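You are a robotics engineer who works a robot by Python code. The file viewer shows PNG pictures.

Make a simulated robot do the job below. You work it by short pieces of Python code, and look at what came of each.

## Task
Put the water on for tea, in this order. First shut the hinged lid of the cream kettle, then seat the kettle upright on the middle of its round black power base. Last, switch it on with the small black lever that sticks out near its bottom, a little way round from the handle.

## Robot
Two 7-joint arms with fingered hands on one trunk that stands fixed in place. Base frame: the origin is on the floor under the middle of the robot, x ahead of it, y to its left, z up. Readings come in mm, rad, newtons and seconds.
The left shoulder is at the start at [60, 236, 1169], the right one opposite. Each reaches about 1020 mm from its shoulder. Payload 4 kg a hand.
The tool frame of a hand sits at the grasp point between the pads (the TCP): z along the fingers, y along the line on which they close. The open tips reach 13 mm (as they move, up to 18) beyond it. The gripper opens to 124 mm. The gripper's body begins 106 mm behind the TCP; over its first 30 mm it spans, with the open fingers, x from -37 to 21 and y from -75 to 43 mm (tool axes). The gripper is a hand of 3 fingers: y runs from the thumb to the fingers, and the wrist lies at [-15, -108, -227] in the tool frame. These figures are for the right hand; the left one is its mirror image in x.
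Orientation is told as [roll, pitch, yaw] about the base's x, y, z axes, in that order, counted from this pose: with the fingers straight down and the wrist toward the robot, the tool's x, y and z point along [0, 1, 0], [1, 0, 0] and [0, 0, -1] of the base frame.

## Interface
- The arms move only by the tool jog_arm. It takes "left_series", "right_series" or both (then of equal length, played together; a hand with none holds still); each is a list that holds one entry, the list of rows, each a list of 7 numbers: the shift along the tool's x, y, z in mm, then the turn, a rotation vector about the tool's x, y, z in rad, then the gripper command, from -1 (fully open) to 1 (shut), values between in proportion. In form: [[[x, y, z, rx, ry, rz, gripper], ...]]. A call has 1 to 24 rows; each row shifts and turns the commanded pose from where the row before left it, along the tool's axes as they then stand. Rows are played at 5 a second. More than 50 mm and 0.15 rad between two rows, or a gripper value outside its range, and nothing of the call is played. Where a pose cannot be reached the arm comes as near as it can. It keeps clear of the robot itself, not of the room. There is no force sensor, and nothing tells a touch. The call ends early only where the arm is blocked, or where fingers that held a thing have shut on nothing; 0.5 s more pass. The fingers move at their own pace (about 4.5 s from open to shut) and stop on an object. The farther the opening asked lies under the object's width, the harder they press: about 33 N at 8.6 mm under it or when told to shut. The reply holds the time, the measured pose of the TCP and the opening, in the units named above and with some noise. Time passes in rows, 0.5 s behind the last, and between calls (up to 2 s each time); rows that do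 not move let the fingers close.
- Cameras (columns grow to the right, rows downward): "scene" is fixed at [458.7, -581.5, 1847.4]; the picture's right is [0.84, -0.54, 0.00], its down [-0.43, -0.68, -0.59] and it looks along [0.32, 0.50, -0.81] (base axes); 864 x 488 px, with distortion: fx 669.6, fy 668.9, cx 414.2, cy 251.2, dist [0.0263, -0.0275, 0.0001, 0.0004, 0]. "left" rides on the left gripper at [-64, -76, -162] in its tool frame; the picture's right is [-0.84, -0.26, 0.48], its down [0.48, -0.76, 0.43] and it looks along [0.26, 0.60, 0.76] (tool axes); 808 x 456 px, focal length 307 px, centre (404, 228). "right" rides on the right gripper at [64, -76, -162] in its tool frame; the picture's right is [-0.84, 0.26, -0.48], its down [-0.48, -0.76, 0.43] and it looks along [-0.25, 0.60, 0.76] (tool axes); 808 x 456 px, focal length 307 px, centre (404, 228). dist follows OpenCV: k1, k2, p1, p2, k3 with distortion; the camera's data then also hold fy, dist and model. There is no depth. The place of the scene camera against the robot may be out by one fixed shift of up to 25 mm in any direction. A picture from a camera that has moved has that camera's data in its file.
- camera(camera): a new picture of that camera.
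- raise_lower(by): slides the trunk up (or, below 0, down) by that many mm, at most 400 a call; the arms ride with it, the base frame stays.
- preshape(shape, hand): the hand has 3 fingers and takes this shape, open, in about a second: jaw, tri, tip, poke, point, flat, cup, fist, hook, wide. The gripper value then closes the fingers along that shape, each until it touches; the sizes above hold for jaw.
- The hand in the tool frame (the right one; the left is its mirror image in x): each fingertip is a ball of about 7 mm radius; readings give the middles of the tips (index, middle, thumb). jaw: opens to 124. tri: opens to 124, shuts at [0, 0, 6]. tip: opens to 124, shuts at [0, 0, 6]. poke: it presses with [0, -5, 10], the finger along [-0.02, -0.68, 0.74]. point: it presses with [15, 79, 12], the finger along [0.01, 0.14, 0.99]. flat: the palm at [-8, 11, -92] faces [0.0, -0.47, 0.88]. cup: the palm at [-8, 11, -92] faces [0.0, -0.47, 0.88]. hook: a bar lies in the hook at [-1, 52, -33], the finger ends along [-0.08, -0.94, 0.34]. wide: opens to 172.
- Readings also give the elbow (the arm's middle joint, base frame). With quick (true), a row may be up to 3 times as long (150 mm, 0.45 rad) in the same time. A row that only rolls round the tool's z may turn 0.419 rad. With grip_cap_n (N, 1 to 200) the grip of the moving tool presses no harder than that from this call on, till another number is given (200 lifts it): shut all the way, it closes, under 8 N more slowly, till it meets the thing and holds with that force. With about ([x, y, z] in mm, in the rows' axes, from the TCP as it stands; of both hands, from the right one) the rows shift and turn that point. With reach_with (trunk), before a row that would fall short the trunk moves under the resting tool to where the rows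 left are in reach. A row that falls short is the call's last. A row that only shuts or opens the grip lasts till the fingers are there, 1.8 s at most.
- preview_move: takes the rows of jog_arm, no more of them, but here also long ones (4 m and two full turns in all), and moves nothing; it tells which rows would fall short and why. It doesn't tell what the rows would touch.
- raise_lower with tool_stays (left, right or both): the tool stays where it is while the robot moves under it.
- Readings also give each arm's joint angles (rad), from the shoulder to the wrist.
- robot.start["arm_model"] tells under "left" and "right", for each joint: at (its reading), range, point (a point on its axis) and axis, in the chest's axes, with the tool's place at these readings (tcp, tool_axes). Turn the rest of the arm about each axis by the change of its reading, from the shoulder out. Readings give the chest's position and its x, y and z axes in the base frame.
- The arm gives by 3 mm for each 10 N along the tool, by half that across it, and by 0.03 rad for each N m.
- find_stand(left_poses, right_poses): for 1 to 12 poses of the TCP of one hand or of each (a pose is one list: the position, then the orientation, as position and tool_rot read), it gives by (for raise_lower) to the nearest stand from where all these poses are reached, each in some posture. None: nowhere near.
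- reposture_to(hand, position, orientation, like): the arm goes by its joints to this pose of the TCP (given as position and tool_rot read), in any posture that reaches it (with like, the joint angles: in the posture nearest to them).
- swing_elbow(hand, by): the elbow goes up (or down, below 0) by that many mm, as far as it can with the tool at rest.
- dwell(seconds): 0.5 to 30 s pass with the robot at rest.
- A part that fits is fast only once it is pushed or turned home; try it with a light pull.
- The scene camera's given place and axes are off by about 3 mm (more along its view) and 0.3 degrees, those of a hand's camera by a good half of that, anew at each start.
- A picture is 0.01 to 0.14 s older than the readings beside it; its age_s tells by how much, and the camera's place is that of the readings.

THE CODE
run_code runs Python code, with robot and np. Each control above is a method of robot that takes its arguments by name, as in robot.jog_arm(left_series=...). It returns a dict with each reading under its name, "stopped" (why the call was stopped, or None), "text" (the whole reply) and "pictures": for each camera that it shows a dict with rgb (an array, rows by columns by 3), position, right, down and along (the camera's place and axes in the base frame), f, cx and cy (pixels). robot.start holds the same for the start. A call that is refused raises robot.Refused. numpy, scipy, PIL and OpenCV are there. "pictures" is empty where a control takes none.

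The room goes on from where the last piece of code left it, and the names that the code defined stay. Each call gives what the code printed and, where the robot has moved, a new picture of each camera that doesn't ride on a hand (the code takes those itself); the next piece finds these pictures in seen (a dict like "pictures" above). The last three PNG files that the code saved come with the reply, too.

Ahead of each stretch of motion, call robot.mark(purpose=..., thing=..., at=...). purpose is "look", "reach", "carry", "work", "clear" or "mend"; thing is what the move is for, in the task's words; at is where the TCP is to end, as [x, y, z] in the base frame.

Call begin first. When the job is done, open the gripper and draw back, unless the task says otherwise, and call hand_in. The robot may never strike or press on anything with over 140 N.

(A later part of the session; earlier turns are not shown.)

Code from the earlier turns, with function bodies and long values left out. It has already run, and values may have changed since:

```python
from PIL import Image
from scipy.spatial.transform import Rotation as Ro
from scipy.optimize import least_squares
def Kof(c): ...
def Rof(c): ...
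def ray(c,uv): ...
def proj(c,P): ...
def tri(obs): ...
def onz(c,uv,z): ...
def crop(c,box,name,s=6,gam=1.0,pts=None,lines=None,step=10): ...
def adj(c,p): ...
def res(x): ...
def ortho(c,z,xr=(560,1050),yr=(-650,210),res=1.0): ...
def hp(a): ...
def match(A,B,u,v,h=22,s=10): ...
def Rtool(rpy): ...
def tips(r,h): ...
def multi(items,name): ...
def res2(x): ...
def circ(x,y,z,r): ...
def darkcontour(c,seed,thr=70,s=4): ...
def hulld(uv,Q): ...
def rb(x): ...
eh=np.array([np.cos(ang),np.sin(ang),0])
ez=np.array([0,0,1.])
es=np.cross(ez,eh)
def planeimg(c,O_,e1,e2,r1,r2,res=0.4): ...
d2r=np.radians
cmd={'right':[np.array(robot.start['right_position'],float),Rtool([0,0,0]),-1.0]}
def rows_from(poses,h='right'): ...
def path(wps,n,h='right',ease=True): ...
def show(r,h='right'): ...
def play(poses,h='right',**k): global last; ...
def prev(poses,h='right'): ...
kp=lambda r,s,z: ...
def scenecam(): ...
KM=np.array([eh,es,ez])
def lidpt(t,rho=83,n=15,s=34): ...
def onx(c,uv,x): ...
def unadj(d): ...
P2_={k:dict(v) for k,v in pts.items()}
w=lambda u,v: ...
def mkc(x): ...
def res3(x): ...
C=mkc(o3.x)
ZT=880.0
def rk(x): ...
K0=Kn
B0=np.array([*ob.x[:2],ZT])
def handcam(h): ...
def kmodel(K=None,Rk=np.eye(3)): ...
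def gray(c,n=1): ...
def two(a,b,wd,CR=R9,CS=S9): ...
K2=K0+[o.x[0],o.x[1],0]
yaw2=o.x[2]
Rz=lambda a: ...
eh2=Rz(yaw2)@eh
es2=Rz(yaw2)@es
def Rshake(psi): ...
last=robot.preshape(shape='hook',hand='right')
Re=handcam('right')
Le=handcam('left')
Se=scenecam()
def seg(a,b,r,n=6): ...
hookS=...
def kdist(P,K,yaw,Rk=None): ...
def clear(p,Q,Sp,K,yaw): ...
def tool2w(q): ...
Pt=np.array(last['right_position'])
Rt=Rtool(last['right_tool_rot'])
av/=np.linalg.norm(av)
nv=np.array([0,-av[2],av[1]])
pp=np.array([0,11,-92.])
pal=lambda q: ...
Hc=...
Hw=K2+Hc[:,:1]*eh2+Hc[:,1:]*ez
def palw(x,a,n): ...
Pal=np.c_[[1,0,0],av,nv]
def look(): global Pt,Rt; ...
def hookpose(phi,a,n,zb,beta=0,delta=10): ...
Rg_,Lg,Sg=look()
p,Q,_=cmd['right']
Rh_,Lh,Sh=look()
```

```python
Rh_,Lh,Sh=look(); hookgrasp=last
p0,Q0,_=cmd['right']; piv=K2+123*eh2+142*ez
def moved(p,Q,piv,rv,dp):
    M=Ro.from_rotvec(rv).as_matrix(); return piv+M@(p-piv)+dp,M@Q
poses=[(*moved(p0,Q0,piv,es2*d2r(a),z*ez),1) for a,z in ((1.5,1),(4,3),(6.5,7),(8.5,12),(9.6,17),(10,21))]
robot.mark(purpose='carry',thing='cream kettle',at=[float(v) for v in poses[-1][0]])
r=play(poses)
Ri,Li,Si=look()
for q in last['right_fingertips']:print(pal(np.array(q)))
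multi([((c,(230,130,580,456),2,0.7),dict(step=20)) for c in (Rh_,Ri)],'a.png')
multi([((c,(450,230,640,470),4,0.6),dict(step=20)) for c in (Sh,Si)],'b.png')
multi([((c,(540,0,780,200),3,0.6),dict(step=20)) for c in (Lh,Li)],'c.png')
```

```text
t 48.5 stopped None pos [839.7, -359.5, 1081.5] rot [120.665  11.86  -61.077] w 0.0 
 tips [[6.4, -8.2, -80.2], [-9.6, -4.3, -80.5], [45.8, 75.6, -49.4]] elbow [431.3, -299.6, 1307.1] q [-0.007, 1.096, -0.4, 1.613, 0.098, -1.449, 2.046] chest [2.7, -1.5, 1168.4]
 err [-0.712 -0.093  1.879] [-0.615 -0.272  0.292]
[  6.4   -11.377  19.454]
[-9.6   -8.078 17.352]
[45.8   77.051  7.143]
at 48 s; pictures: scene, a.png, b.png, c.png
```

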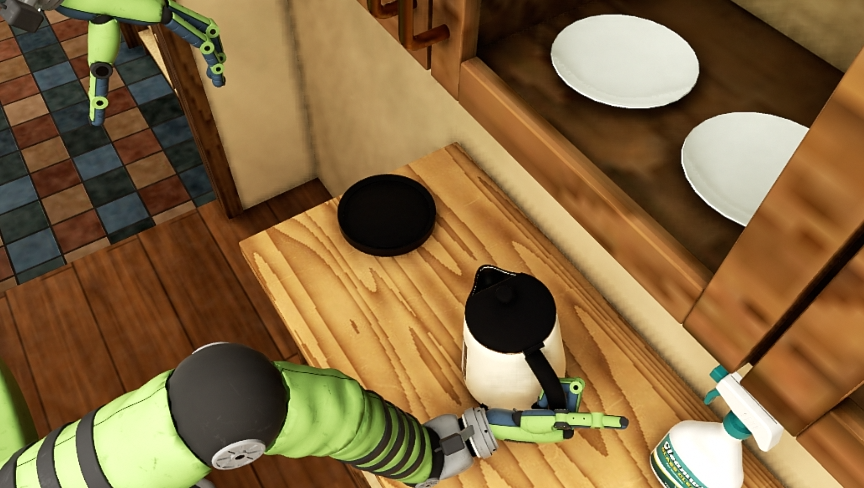

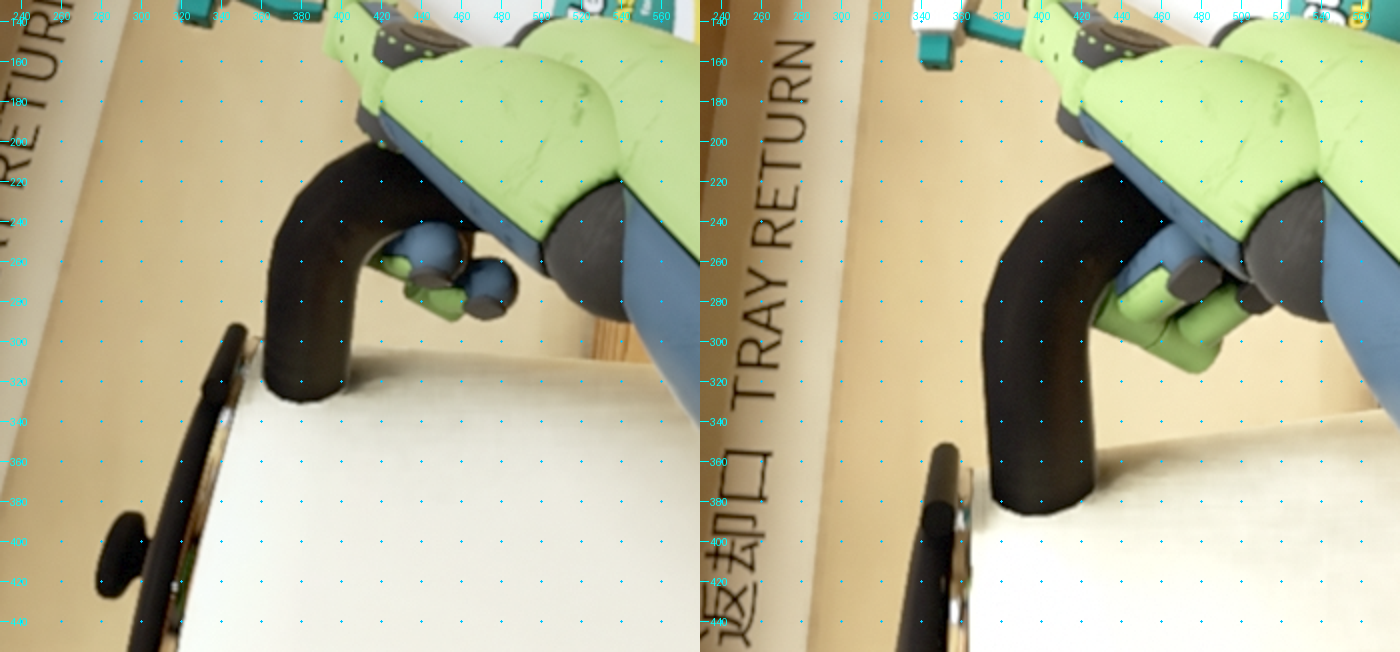

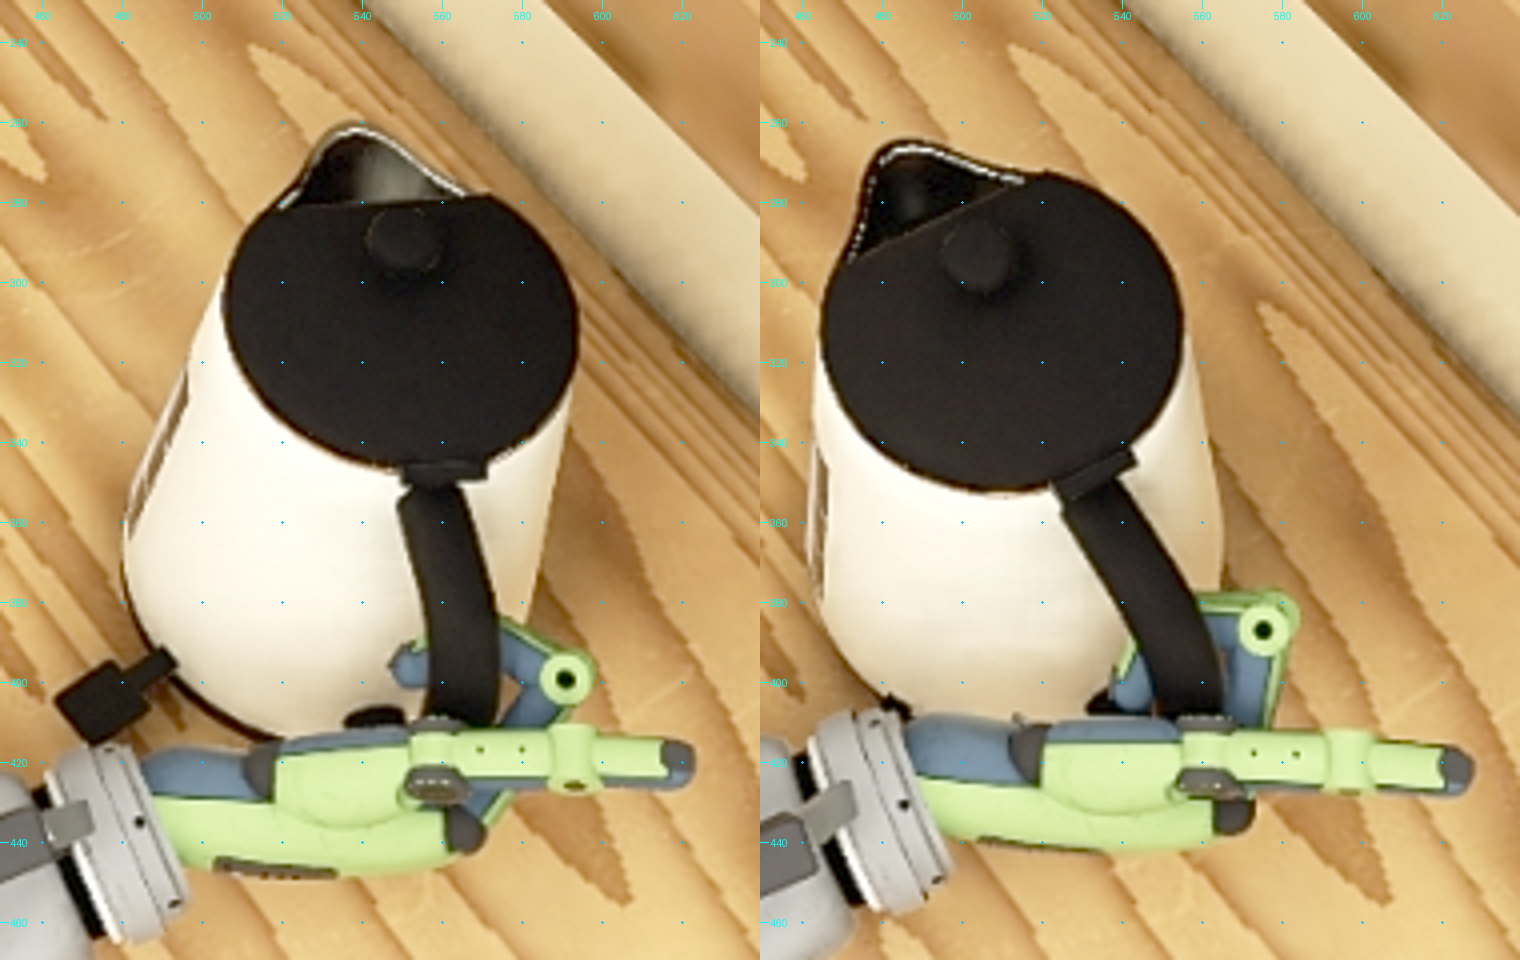

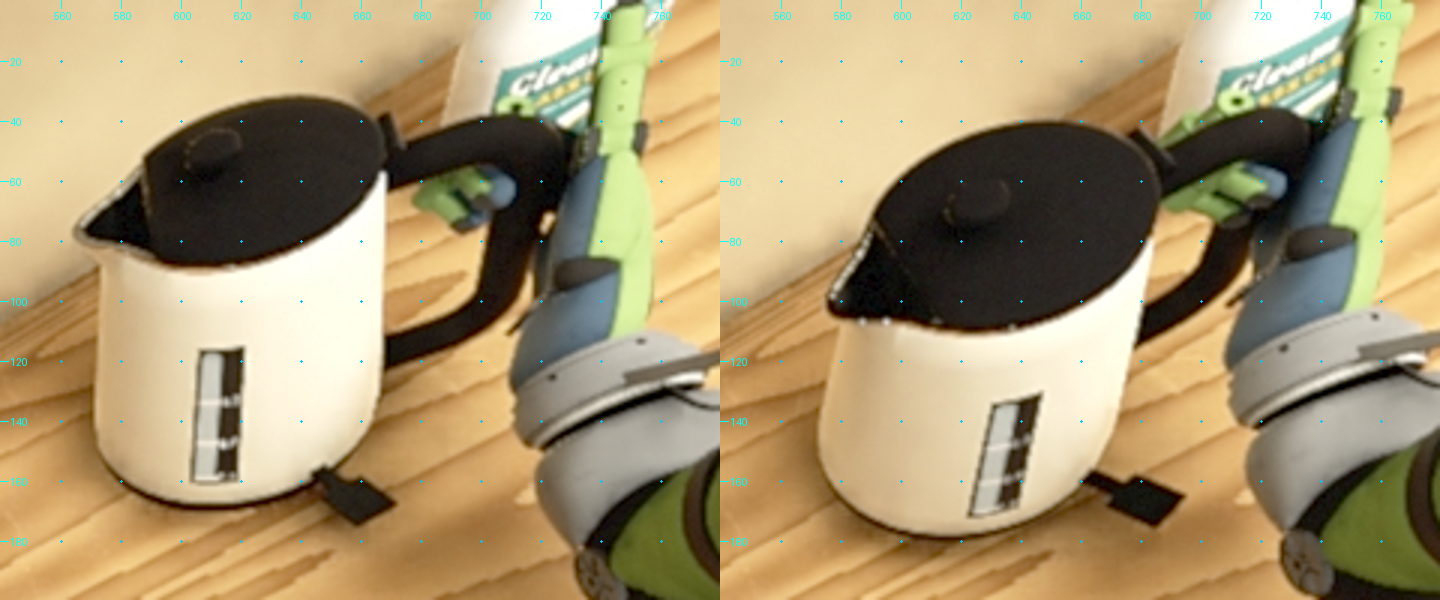

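```python
Ri2,Li2,Si2=look()
crop(Li2,(565,25,745,190),'a.png',7,0.55)
crop(Si2,(450,255,600,420),'b.png',7,0.5)
crop(Ri2,(200,60,700,456),'c.png',2,0.7,step=20)
KF={}
for k in ('gauge_tr','gauge_br','gauge_tl','gauge_bl','lev1','lev2','spout','lidfar'):
    KF[k]=KM@(tri([(C[c],uv) for c,uv in P2_[k].items()])[0]-K0)
KM2=np.array([eh2,es2,ez])
for k,o_ in dict(knob=[(Re,(310,275.5)),(Se,(550,288.5)),(Le,(608,49))],hinge_far=[(Re,(400.5,305.5)),(Se,(572.5,346)),(Le,(666,39))],hinge_near=[(Re,(398,337)),(Se,(551.5,347.5)),(Le,(671,48))],lidnear=[(Re,(240,332)),(Se,(517,281.5))]).items():
    P,e=tri(o_);KF[k]=KM2@(P-K2);print(k,e)
for k,v in KF.items():print(k,v)
```

```text
knob [array([ 1.5, -0.1]), array([ 0.2, -1. ]), array([0.1, 0.8])]
hinge_far [array([1.3, 0.7]), array([-0. ,  0.2]), array([-1.2,  0.2])]
hinge_near [array([ 2.2, -0.4]), array([-0.1, -0.2]), array([-1.1,  0.9])]
lidnear [array([ 0.3, -2.8]), array([-1. ,  0.7])]
gauge_tr [ -0.291 -66.087 143.702]
gauge_br [ -0.275 -78.2    35.968]
gauge_tl [-21.464 -61.58  142.476]
gauge_bl [-25.654 -72.597  33.011]
lev1 [  56.819 -112.217   24.285]
lev2 [ 75.799 -99.782  22.973]
spout [-78.633  -1.533 193.952]
lidfar [-42.708  42.28  196.365]
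knob [-13.374  -1.223 223.004]
hinge_far [ 61.366  16.691 196.457]
hinge_near [ 62.601 -11.794 200.267]
lidnear [-42.063 -38.688 197.381]
at 48 s; pictures: a.png, b.png, c.png
```

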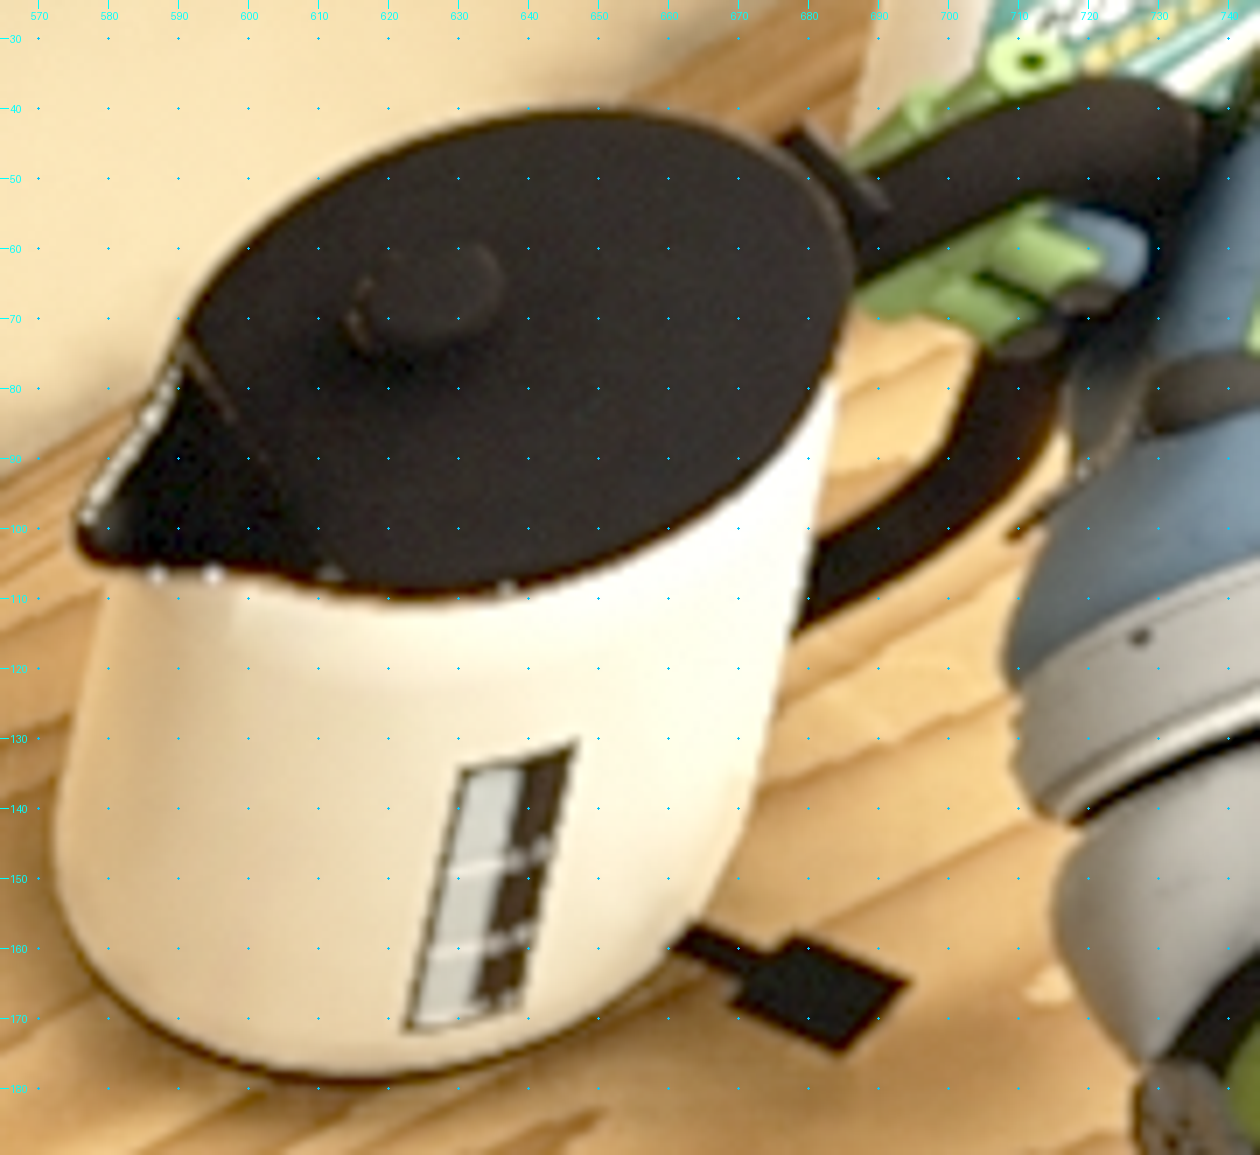

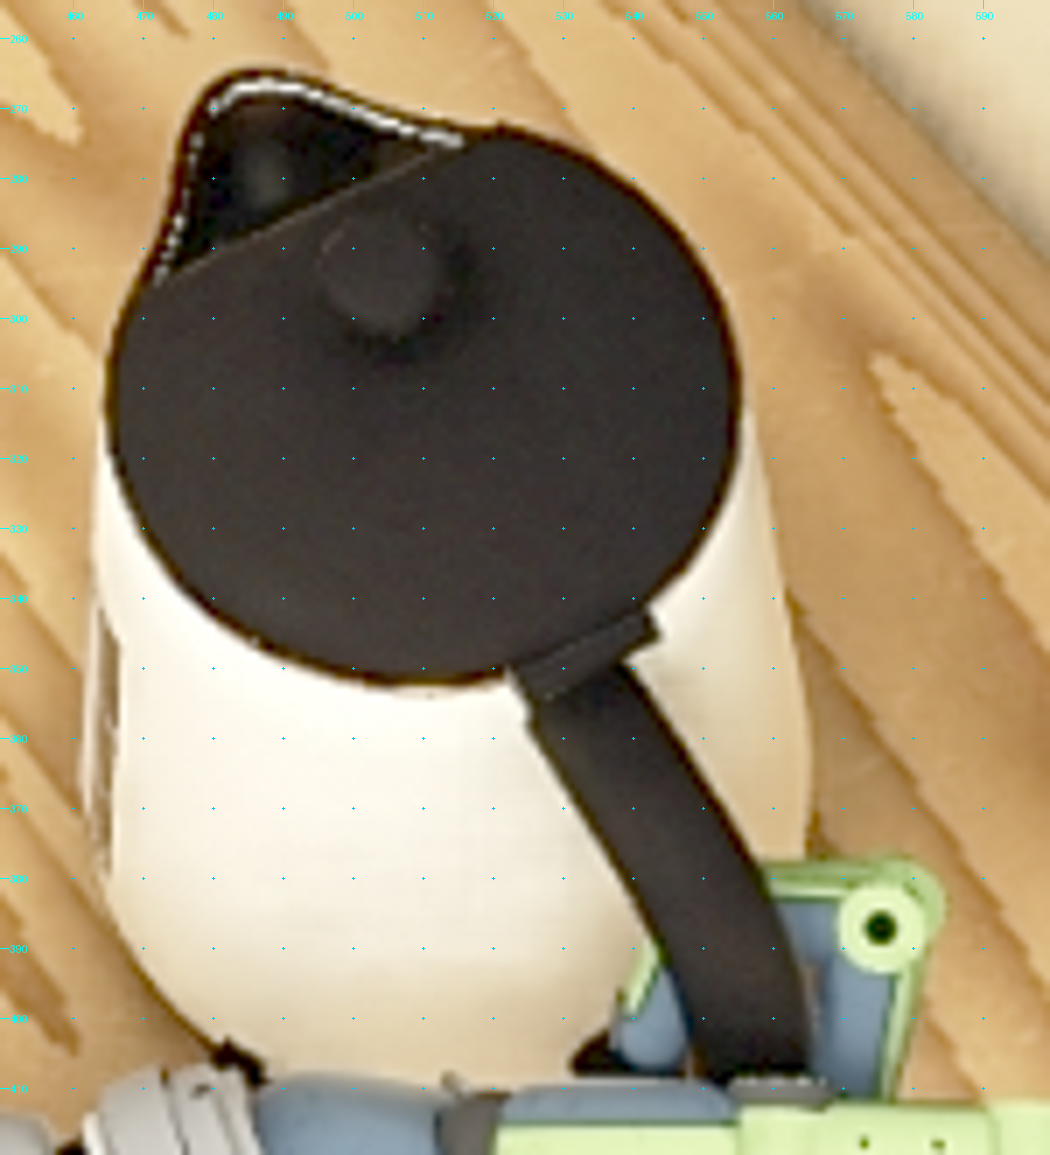

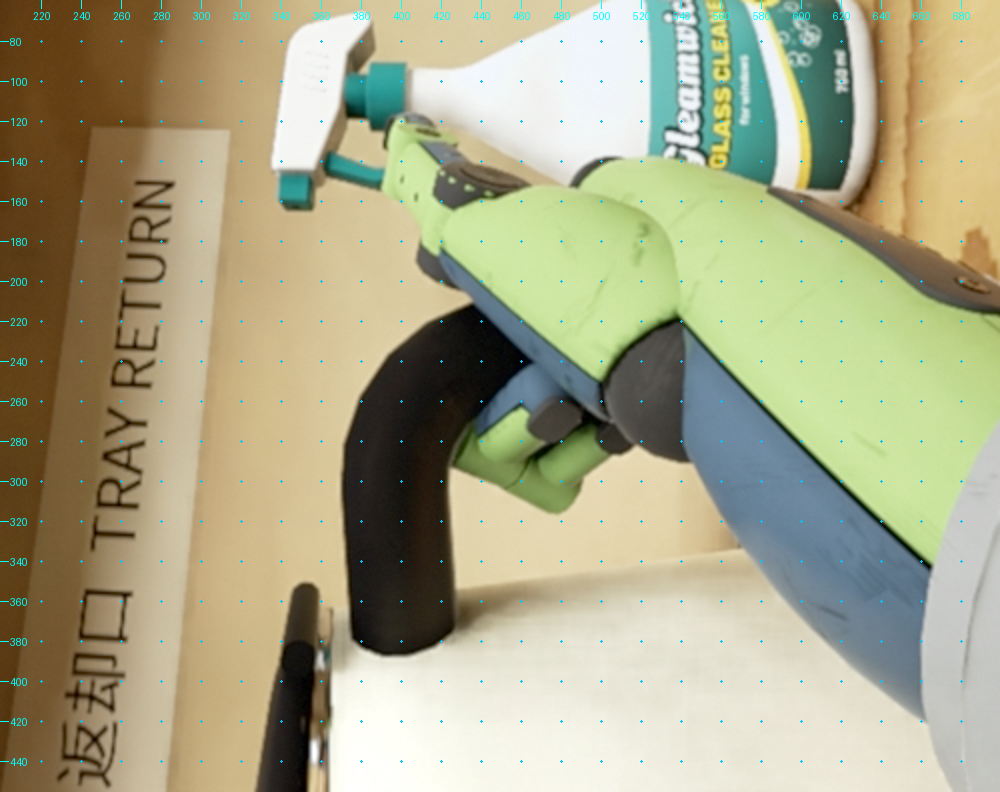

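```python
from scipy.ndimage import map_coordinates
def kpose(x): return x[:3],Ro.from_rotvec([x[3],x[4],0]).as_matrix()@Rz(x[5])@KM.T
def kw(x,q): t,M=kpose(x); return t+np.atleast_2d(q)@M.T
def fitpts(obs,x0):
    o=least_squares(lambda x:np.concatenate([proj(c,kw(x,KF[k]))[0]-uv for c,k,uv in obs]),x0,x_scale=[1,1,1,.01,.01,.01],loss='soft_l1');return o.x,o.fun
shape=np.array([78.3,4.3,80.0,78.2,73,66,59.3,58.0])
def samples(c,x,sh):
    t,M=kpose(x); e=M.T@(c['position']-t); out=[]
    a0=np.arctan2(e[1],e[0]); D=np.hypot(e[0],e[1])
    zs=[15,36,85,143,175]; rs=[*sh[2:6],62]
    for z in np.arange(24,165,7.):
        r_=np.interp(z,zs,rs); k=0.115
        da=np.arccos(np.clip((r_-k*(e[2]-z))/D,-1,1))
        for a in (a0+da,a0-da):
            out.append(([r_*np.cos(a),r_*np.sin(a),z],[-k*np.cos(a),-k*np.sin(a),1],0))
    for a in a0+d2r(np.arange(-75,76,5)):
        out.append(([sh[0]*np.cos(a),sh[0]*np.sin(a),sh[1]],[-np.sin(a),np.cos(a),0],1))
    for a in d2r(np.r_[np.arange(28,128,4),-np.arange(28,128,4)]):
        f=np.clip(.5+2*np.cos(a-a0),0,1); r_=f*sh[6]+(1-f)*sh[7]; z=f*193.2+(1-f)*197
        out.append(([r_*np.cos(a),r_*np.sin(a),z],[-np.sin(a),np.cos(a),0],2))
    return np.array([o[0] for o in out]),np.array([o[1] for o in out]),np.array([o[2] for o in out])
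def edges(c,x,sh,rad):
    q,tg,ty=samples(c,x,sh); uv=proj(c,kw(x,q)); d=proj(c,kw(x,q+tg))-uv; n=np.c_[d[:,1],-d[:,0]]; n/=np.linalg.norm(n,axis=1)[:,None]
    cen=proj(c,kw(x,q*[0,0,1])); n*=np.sign(((uv-cen)*n).sum(1))[:,None]
    ts=np.arange(-rad-.75,rad+.76,.25); G=uv[:,None]+ts[None,:,None]*n[:,None]
    V=np.stack([map_coordinates(c['rgb'][...,k].astype(float),[G[...,1],G[...,0]],order=1) for k in range(3)],-1)
    dV=V[:,6:]-V[:,:-6]; g=np.where((ty==0)[:,None],-dV[...,2],dV.mean(-1))
    i=g.argmax(1); gm=g.max(1); wgt=np.clip(g-.6*gm[:,None],0,None)*(np.abs(np.arange(g.shape[1])[None]-i[:,None])<6)
    t=(wgt*ts[3:-3]).sum(1)/(wgt.sum(1)+1e-9)
    green=((V[...,1]>V[...,0]+12)|(V[...,2]>V[...,0]+15)).any(1)
    ok=(gm>22)&(np.abs(t)<rad-.4)&~green
    return uv+t[:,None]*n,n,ok
def fitedge(cl,x,obs=(),rads=(4,3,2.5,2),fitshape=False,wp=0.7):
    sh=shape.copy()
    for rad in rads:
        E=[edges(c,x,sh,rad) for c in cl]; x0=x.copy()
        def f(v):
            xx,s=(x0,v) if fitshape else (v,sh); r=[]
            for c,(m,n,ok) in zip(cl,E): r.append((((proj(c,kw(xx,samples(c,x0,s)[0]))-m)*n).sum(1))[ok])
            r+=[wp*(proj(c,kw(xx,KF[k]))[0]-uv) for c,k,uv in obs]
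            if fitshape:r.append((v-shape)*.3)
            return np.concatenate(r)
        o=least_squares(f,sh if fitshape else x,x_scale=1 if fitshape else [1,1,1,.01,.01,.01],loss='cauchy',f_scale=.7)
        if fitshape: sh=o.x
        else: x=o.x
    print('n',[e[2].sum() for e in E],'med',np.median(np.abs(o.fun)).round(2))
    return sh if fitshape else x
def report(x):
    t,M=kpose(x); b=kw(x,circ(0,0,0,76)); 
    print('bottom centre',t,'axis',M[:,2],'tilt',np.degrees(np.arccos(M[2,2])).round(2),'yaw',np.degrees(x[5]).round(1),'lowest',b[b[:,2].argmin()]-[0,0,ZT])
def overlay(cl,x,name,s=5):
    it=[]
    for c in cl:
        uv=proj(c,kw(x,samples(c,x,shape)[0])); lo=uv.min(0)-32;hi=uv.max(0)+32
        it.append(((c,(int(lo[0]),int(lo[1]),int(hi[0]),int(hi[1])),s,0.55),dict(pts=np.vstack([uv,proj(c,kw(x,np.array(list(KF.values()))))]))))
    multi(it,name)
x2=np.r_[K2,0,0,yaw2]
shape=fitedge([Se,Le],x2,fitshape=True);print(shape)
report(fitedge([Se,Le],x2,[(Le,'lev1',(659.5,173.5)),(Le,'lev2',(672,166)),(Se,'spout',(536.5,261.5))]))
obs=[(Li2,'gauge_tl',(630,134.3)),(Li2,'gauge_tr',(647,130.3)),(Li2,'gauge_bl',(622,172.3)),(Li2,'gauge_br',(639,169)),(Li2,'lev1',(685,175)),(Li2,'lev2',(695,165)),(Li2,'spout',(576,103)),(Li2,'lidfar',(590.5,72)),(Li2,'knob',(626,66)),(Si2,'spout',(483,266)),(Si2,'lidfar',(520.5,272.5)),(Si2,'knob',(504.5,293)),(Si2,'gauge_tr',(466.5,347)),(Si2,'hinge_far',(543,343)),(Si2,'hinge_near',(524,351.5))]
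xi,f_=fitpts(obs,x2);report(xi);print(np.round(f_,1))
xi=fitedge([Si2,Li2],xi,obs);report(xi);overlay([Si2,Li2],xi,'a.png')
for q in Hc[3:8]:print('bar',pal(Rt.T@(kw(xi,[q[0],0,q[1]])[0]-Pt)))
print('lever',pal(Rt.T@(kw(xi,KF['lev2'])[0]-Pt)))
```

```text
n [np.int64(89), np.int64(115)] med 0.27
[79.478  4.955 79.709 77.804 72.514 66.378 59.229 60.879]
n [np.int64(89), np.int64(115)] med 0.22
bottom centre [ 852.382 -286.509  880.489] axis [-0.  0.  1.] tilt 0.02 yaw -1.2 lowest [ 818.713 -218.374    0.465]
bottom centre [ 824.296 -273.218  899.446] axis [-0.148  0.021  0.989] tilt 8.59 yaw 16.2 lowest [ 749.761 -263.63     8.101]
[ 0.4 -0.2  0.7 -0.6 -0.5  0.6  0.   0.1  0.6 -0.2 -0.4 -0.2 -0.4 -0.2 -1.8 -1.1 -0.9  1.  -0.6 -0.1  2.7  0.1 -1.1 -0.2 -0.3 -0.   0.5  0.8 -0.4
  1. ]
n [np.int64(95), np.int64(97)] med 0.25
bottom centre [ 825.238 -275.754  898.76 ] axis [-0.151  0.032  0.988] tilt 8.88 yaw 15.3 lowest [ 751.569 -261.216    7.035]
bar [25.438 -3.662 36.093]
bar [16.474  0.607 23.992]
bar [ 5.728  2.298 16.757]
bar [-24.042   6.065  -1.339]
bar [-58.039  10.394 -22.063]
lever [-112.569  -96.384  -50.491]
at 48 s; pictures: a.png
```

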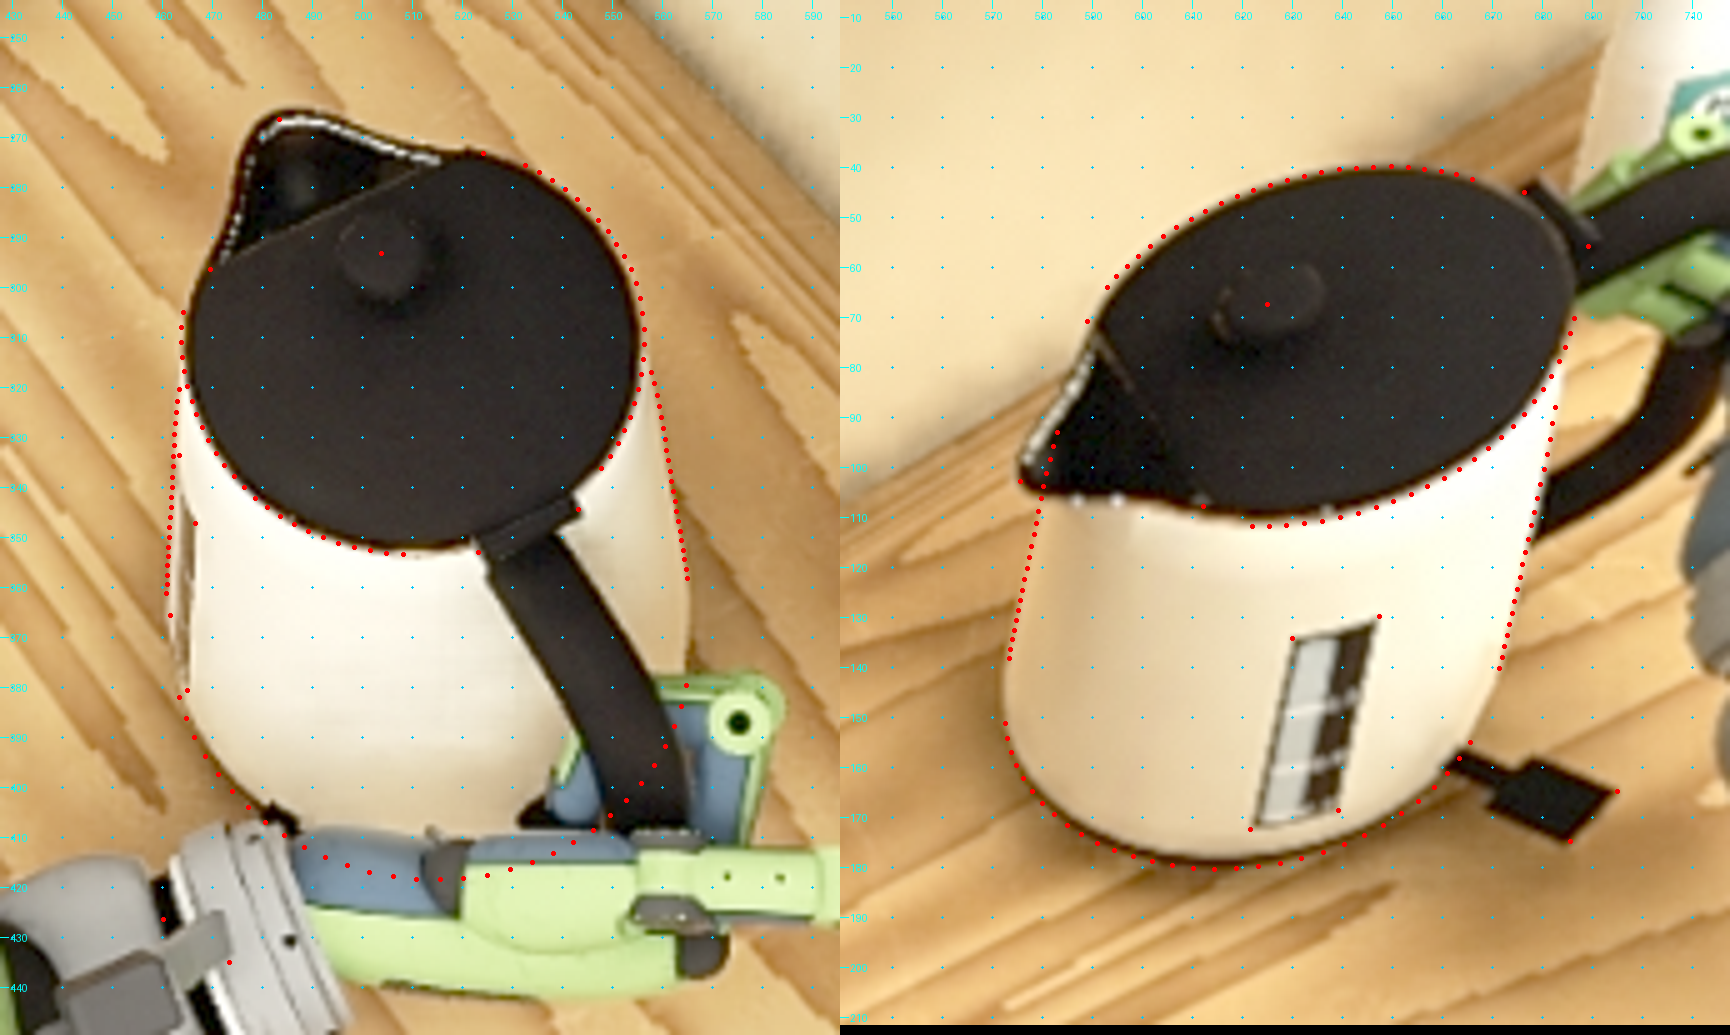

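```python
def handfor(xk,t,yaw):
    t0,M0=kpose(xk); D=Rz(yaw)@KM.T@M0.T
    return t+D@(cmd['right'][0]-t0),D@cmd['right'][1]
t0=xi[:3]
pA,QA=handfor(xi,np.array([826,-235,ZT+50]),d2r(16))
pB,QB=handfor(xi,np.array([B0[0],B0[1]-50,ZT+52]),d2r(23))
pC,QC=handfor(xi,B0+[0,0,36],d2r(24))
poses=path([(pA,QA,1),(pB,QB,1),(pC,QC,1)],22)
p0,Q0,_=cmd['right']; ring=kw(xi,circ(0,0,0,78))
for p,Q,g in poses:
    b=(ring-p0)@Q0@Q.T+p; print(np.round(b.mean(0)),round(b[:,2].min()-ZT,1),end=' | ')
tx=robot.preview_move(right_series=[rows_from(poses)])['text'];print(tx)
assert 'every row is in reach' in tx
robot.mark(purpose='carry',thing='cream kettle',at=[float(v) for v in pC])
r=play(poses)
Rj,Lj,Sj=look()
xj=np.r_[B0+[0,0,36],0,0,d2r(24)]
overlay([Sj,Lj],xj,'a.png',6)
multi([((c,(230,130,680,456),2,0.7),dict(step=20)) for c in (Ri2,Rj)],'b.png')
```

```text
[ 825. -270.  904.] 14.6 | [ 825. -261.  913.] 26.4 | [ 825. -250.  923.] 40.2 | [ 826. -238.  930.] 49.6 | [ 827. -224.  930.] 50.2 | [ 828. -207.  931.] 50.5 | [ 828. -188.  931.] 50.8 | [ 829. -167.  931.] 51.1 | [ 829. -145.  931.] 51.3 | [ 829. -121.  932.] 51.5 | [829. -96. 932.] 51.7 | [828. -71. 932.] 51.8 | [828. -46. 932.] 51.9 | [828. -22. 932.] 51.9 | [827.   1. 932.] 52.0 | [827.  23. 932.] 52.0 | [827.  42. 932.] 52.0 | [827.  59. 932.] 51.7 | [827.  74. 928.] 48.2 | [827.  87. 923.] 43.3 | [827.  97. 919.] 38.9 | [827. 104. 916.] 36.0 | every row is in reach
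right fingertips at the last pose, as now bent (base frame): [[811.0, -8.0, 1068.0], [815.0, -4.0, 1052.0], [876.0, -78.0, 1088.0]]
t 54.1 stopped None pos [881.5, 22.6, 1091.3] rot [113.331  18.277 -54.775] w 0.0 
 tips [[5.9, -8.6, -81.6], [-9.7, -3.9, -82.8], [45.8, 75.6, -49.4]] elbow [419.0, -117.5, 1302.0] q [-0.431, 1.262, -0.176, 1.381, 0.511, -1.199, 1.634] chest [2.8, 1.2, 1167.8]
 err [-0.499  0.211  1.598] [-0.129  0.283 -0.112]
at 54 s; pictures: scene, a.png, b.png
```

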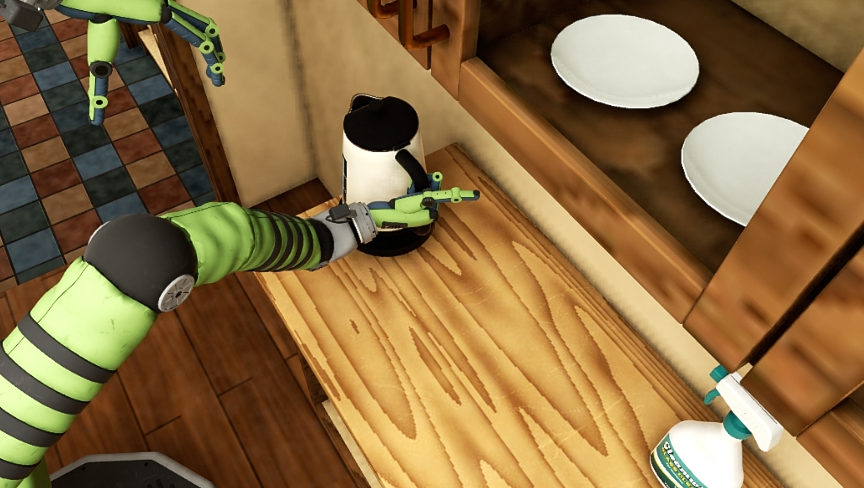

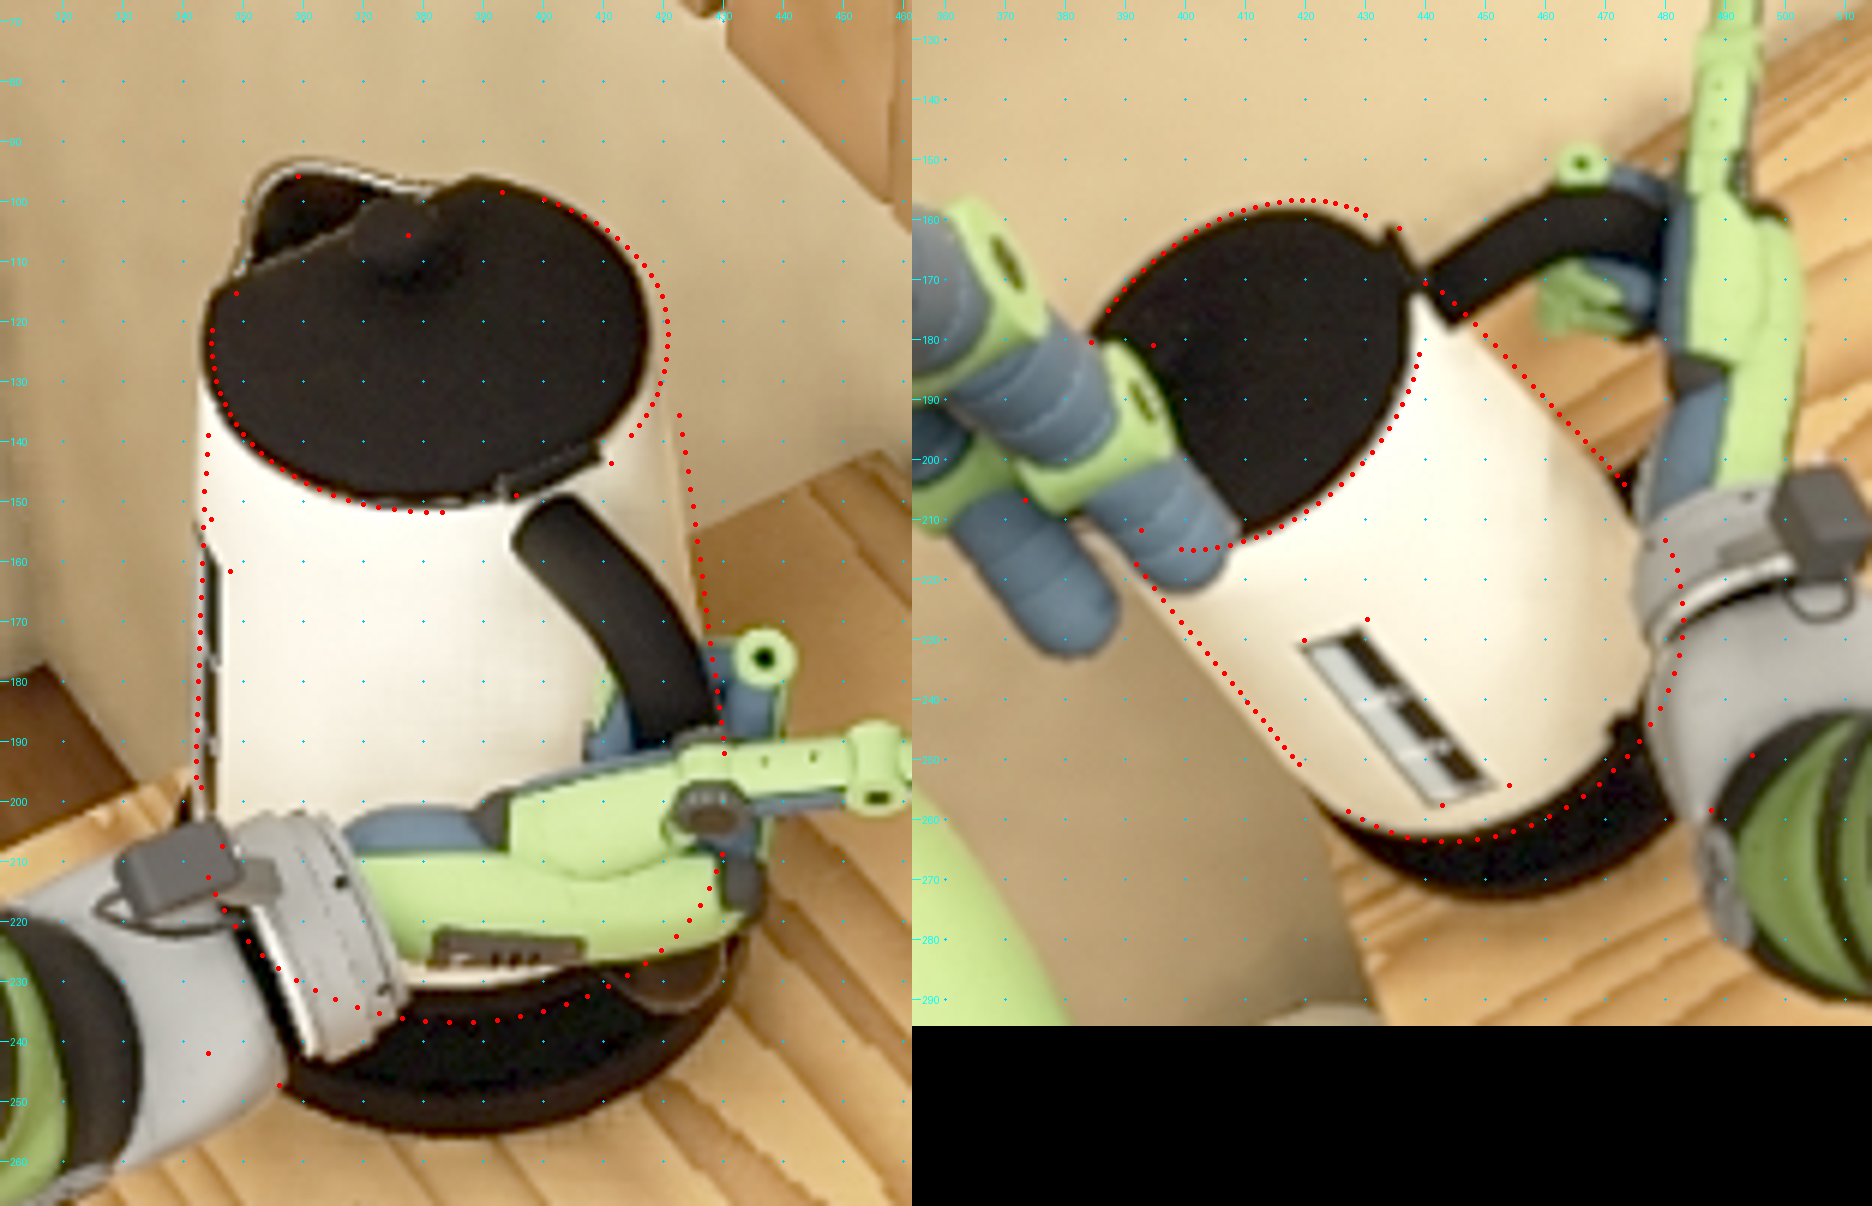

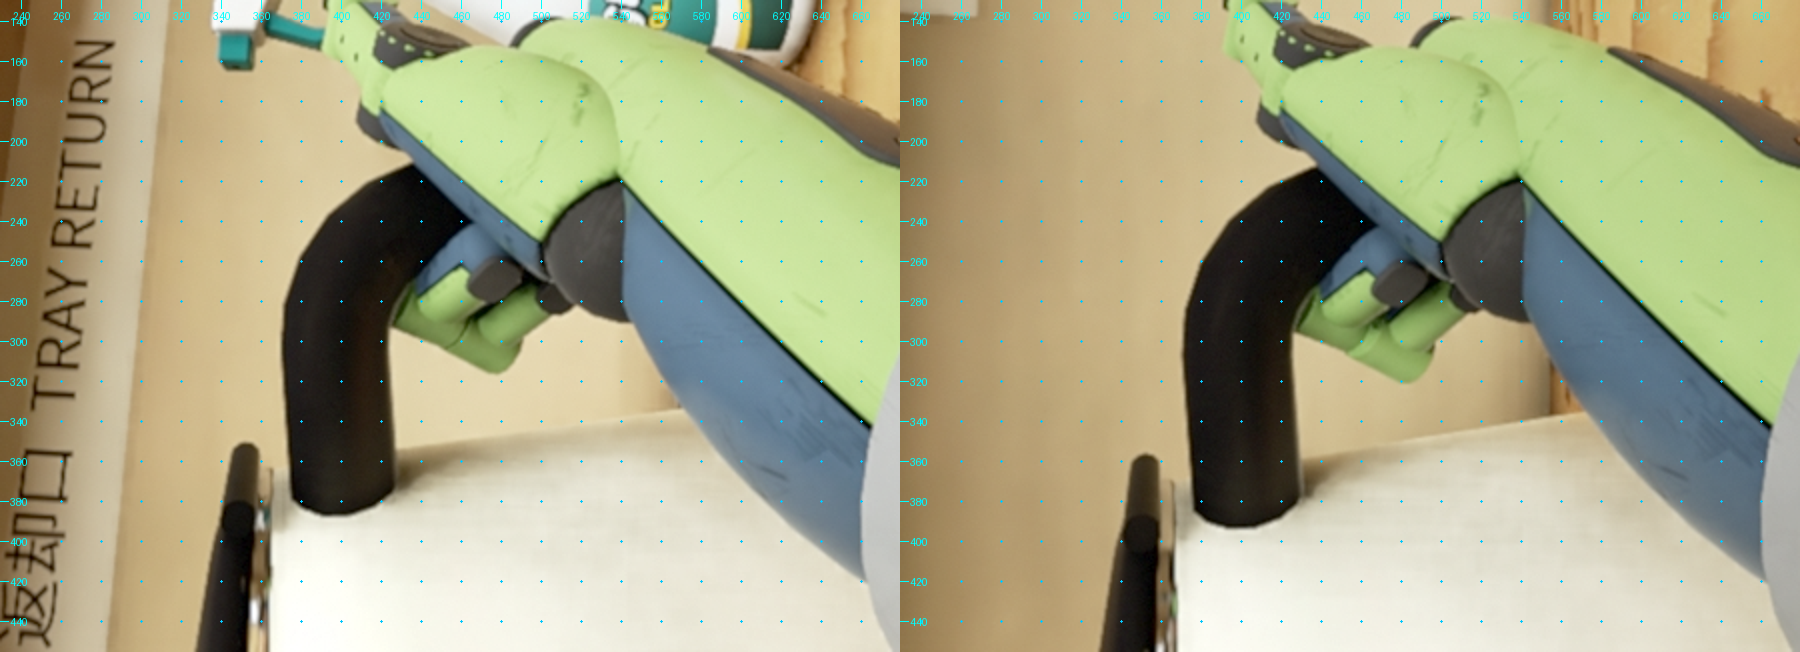

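```python
Rj,Lj,Sj=look()
obs=[(Lj,'gauge_tl',(418.3,231)),(Lj,'gauge_tr',(429,227.5)),(Lj,'gauge_bl',(440.8,258.3)),(Lj,'gauge_br',(452.3,254.7)),(Sj,'spout',(357.5,93.8)),(Sj,'lidfar',(389,95.8)),(Sj,'lidnear',(345.5,114.5)),(Sj,'knob',(375.3,104.8)),(Sj,'gauge_tr',(346.5,161)),(Sj,'hinge_far',(409.3,142))]
xj,f_=fitpts(obs,xj);report(xj);print(np.round(f_,1))
# against the black base the visible lower edge is the cream/black border: calibrate it in the reference views
def ringedge(c,x,r_,z,rad,angs):
    t,M=kpose(x); e=M.T@(c['position']-t); a=np.arctan2(e[1],e[0])+d2r(angs)
    q=np.c_[r_*np.cos(a),r_*np.sin(a),np.full(len(a),z)];uv=proj(c,kw(x,q)); d=proj(c,kw(x,q+np.c_[-np.sin(a),np.cos(a),0*a]))-uv
    n=np.c_[d[:,1],-d[:,0]]; n/=np.linalg.norm(n,axis=1)[:,None]; n*=np.sign(((uv-proj(c,kw(x,q*[0,0,1])))*n).sum(1))[:,None]
    ts=np.arange(-rad-.75,rad+.76,.25); G=uv[:,None]+ts[None,:,None]*n[:,None]
    V=map_coordinates(gray(c),[G[...,1],G[...,0]],order=1); g=V[:,:-6]-V[:,6:]; w_=np.clip(g-.6*g.max(1)[:,None],0,None)
    return uv+((w_*ts[3:-3]).sum(1)/w_.sum(1))[:,None]*n
E=[(Se,ringedge(Se,x2,79,9,3,np.arange(-35,5,5))),(Le,ringedge(Le,x2,79,9,3,np.arange(-45,25,5)))]
o=least_squares(lambda v:np.concatenate([hulld(proj(c,kw(x2,circ(0,0,v[0],79))),m) for c,m in E]),[9.]);zc=o.x[0];print(zc,np.round(o.fun,1))
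_samples=samples
def samples_nb(c,x,sh):
    q,tg,ty=_samples(c,x,sh); k=ty==1
    q[k,:2]*=79/sh[0]; q[k,2]=zc; ty=np.where(k,0,ty); return q,tg,ty
samples=samples_nb
xj=fitedge([Sj,Lj],xj,obs,rads=(3,2.5,2,2));report(xj);overlay([Sj,Lj],xj,'a.png',6)
print('offset',xj[:3]-B0)
```

```text
bottom centre [828.788 110.347 918.927] axis [-0.024 -0.017  1.   ] tilt 1.69 yaw 25.0 lowest [766.17   67.335  36.685]
[ 0.4  0.3  0.3  0.2 -0.  -0.1 -0.3 -0.  -1.3  0.1  1.3  0.3  0.7 -0.2 -0.6 -0.4 -0.1 -0.3  0.2  0. ]
15.754877236256426 [-1.5 -0.2  0.   0.1 -0.1 -0.1  0.  -0.1 -0.1 -0.1 -0.  -0.1  0.   0.   0.3  0.1 -0.   0.1  0.3  0.2  0.3  0.4]
n [np.int64(94), np.int64(108)] med 0.24
bottom centre [828.45  109.064 917.729] axis [-0.021 -0.008  1.   ] tilt 1.27 yaw 24.4 lowest [757.941  80.753  36.041]
offset [ 1.54   4.63  37.729]
at 54 s; pictures: a.png
```

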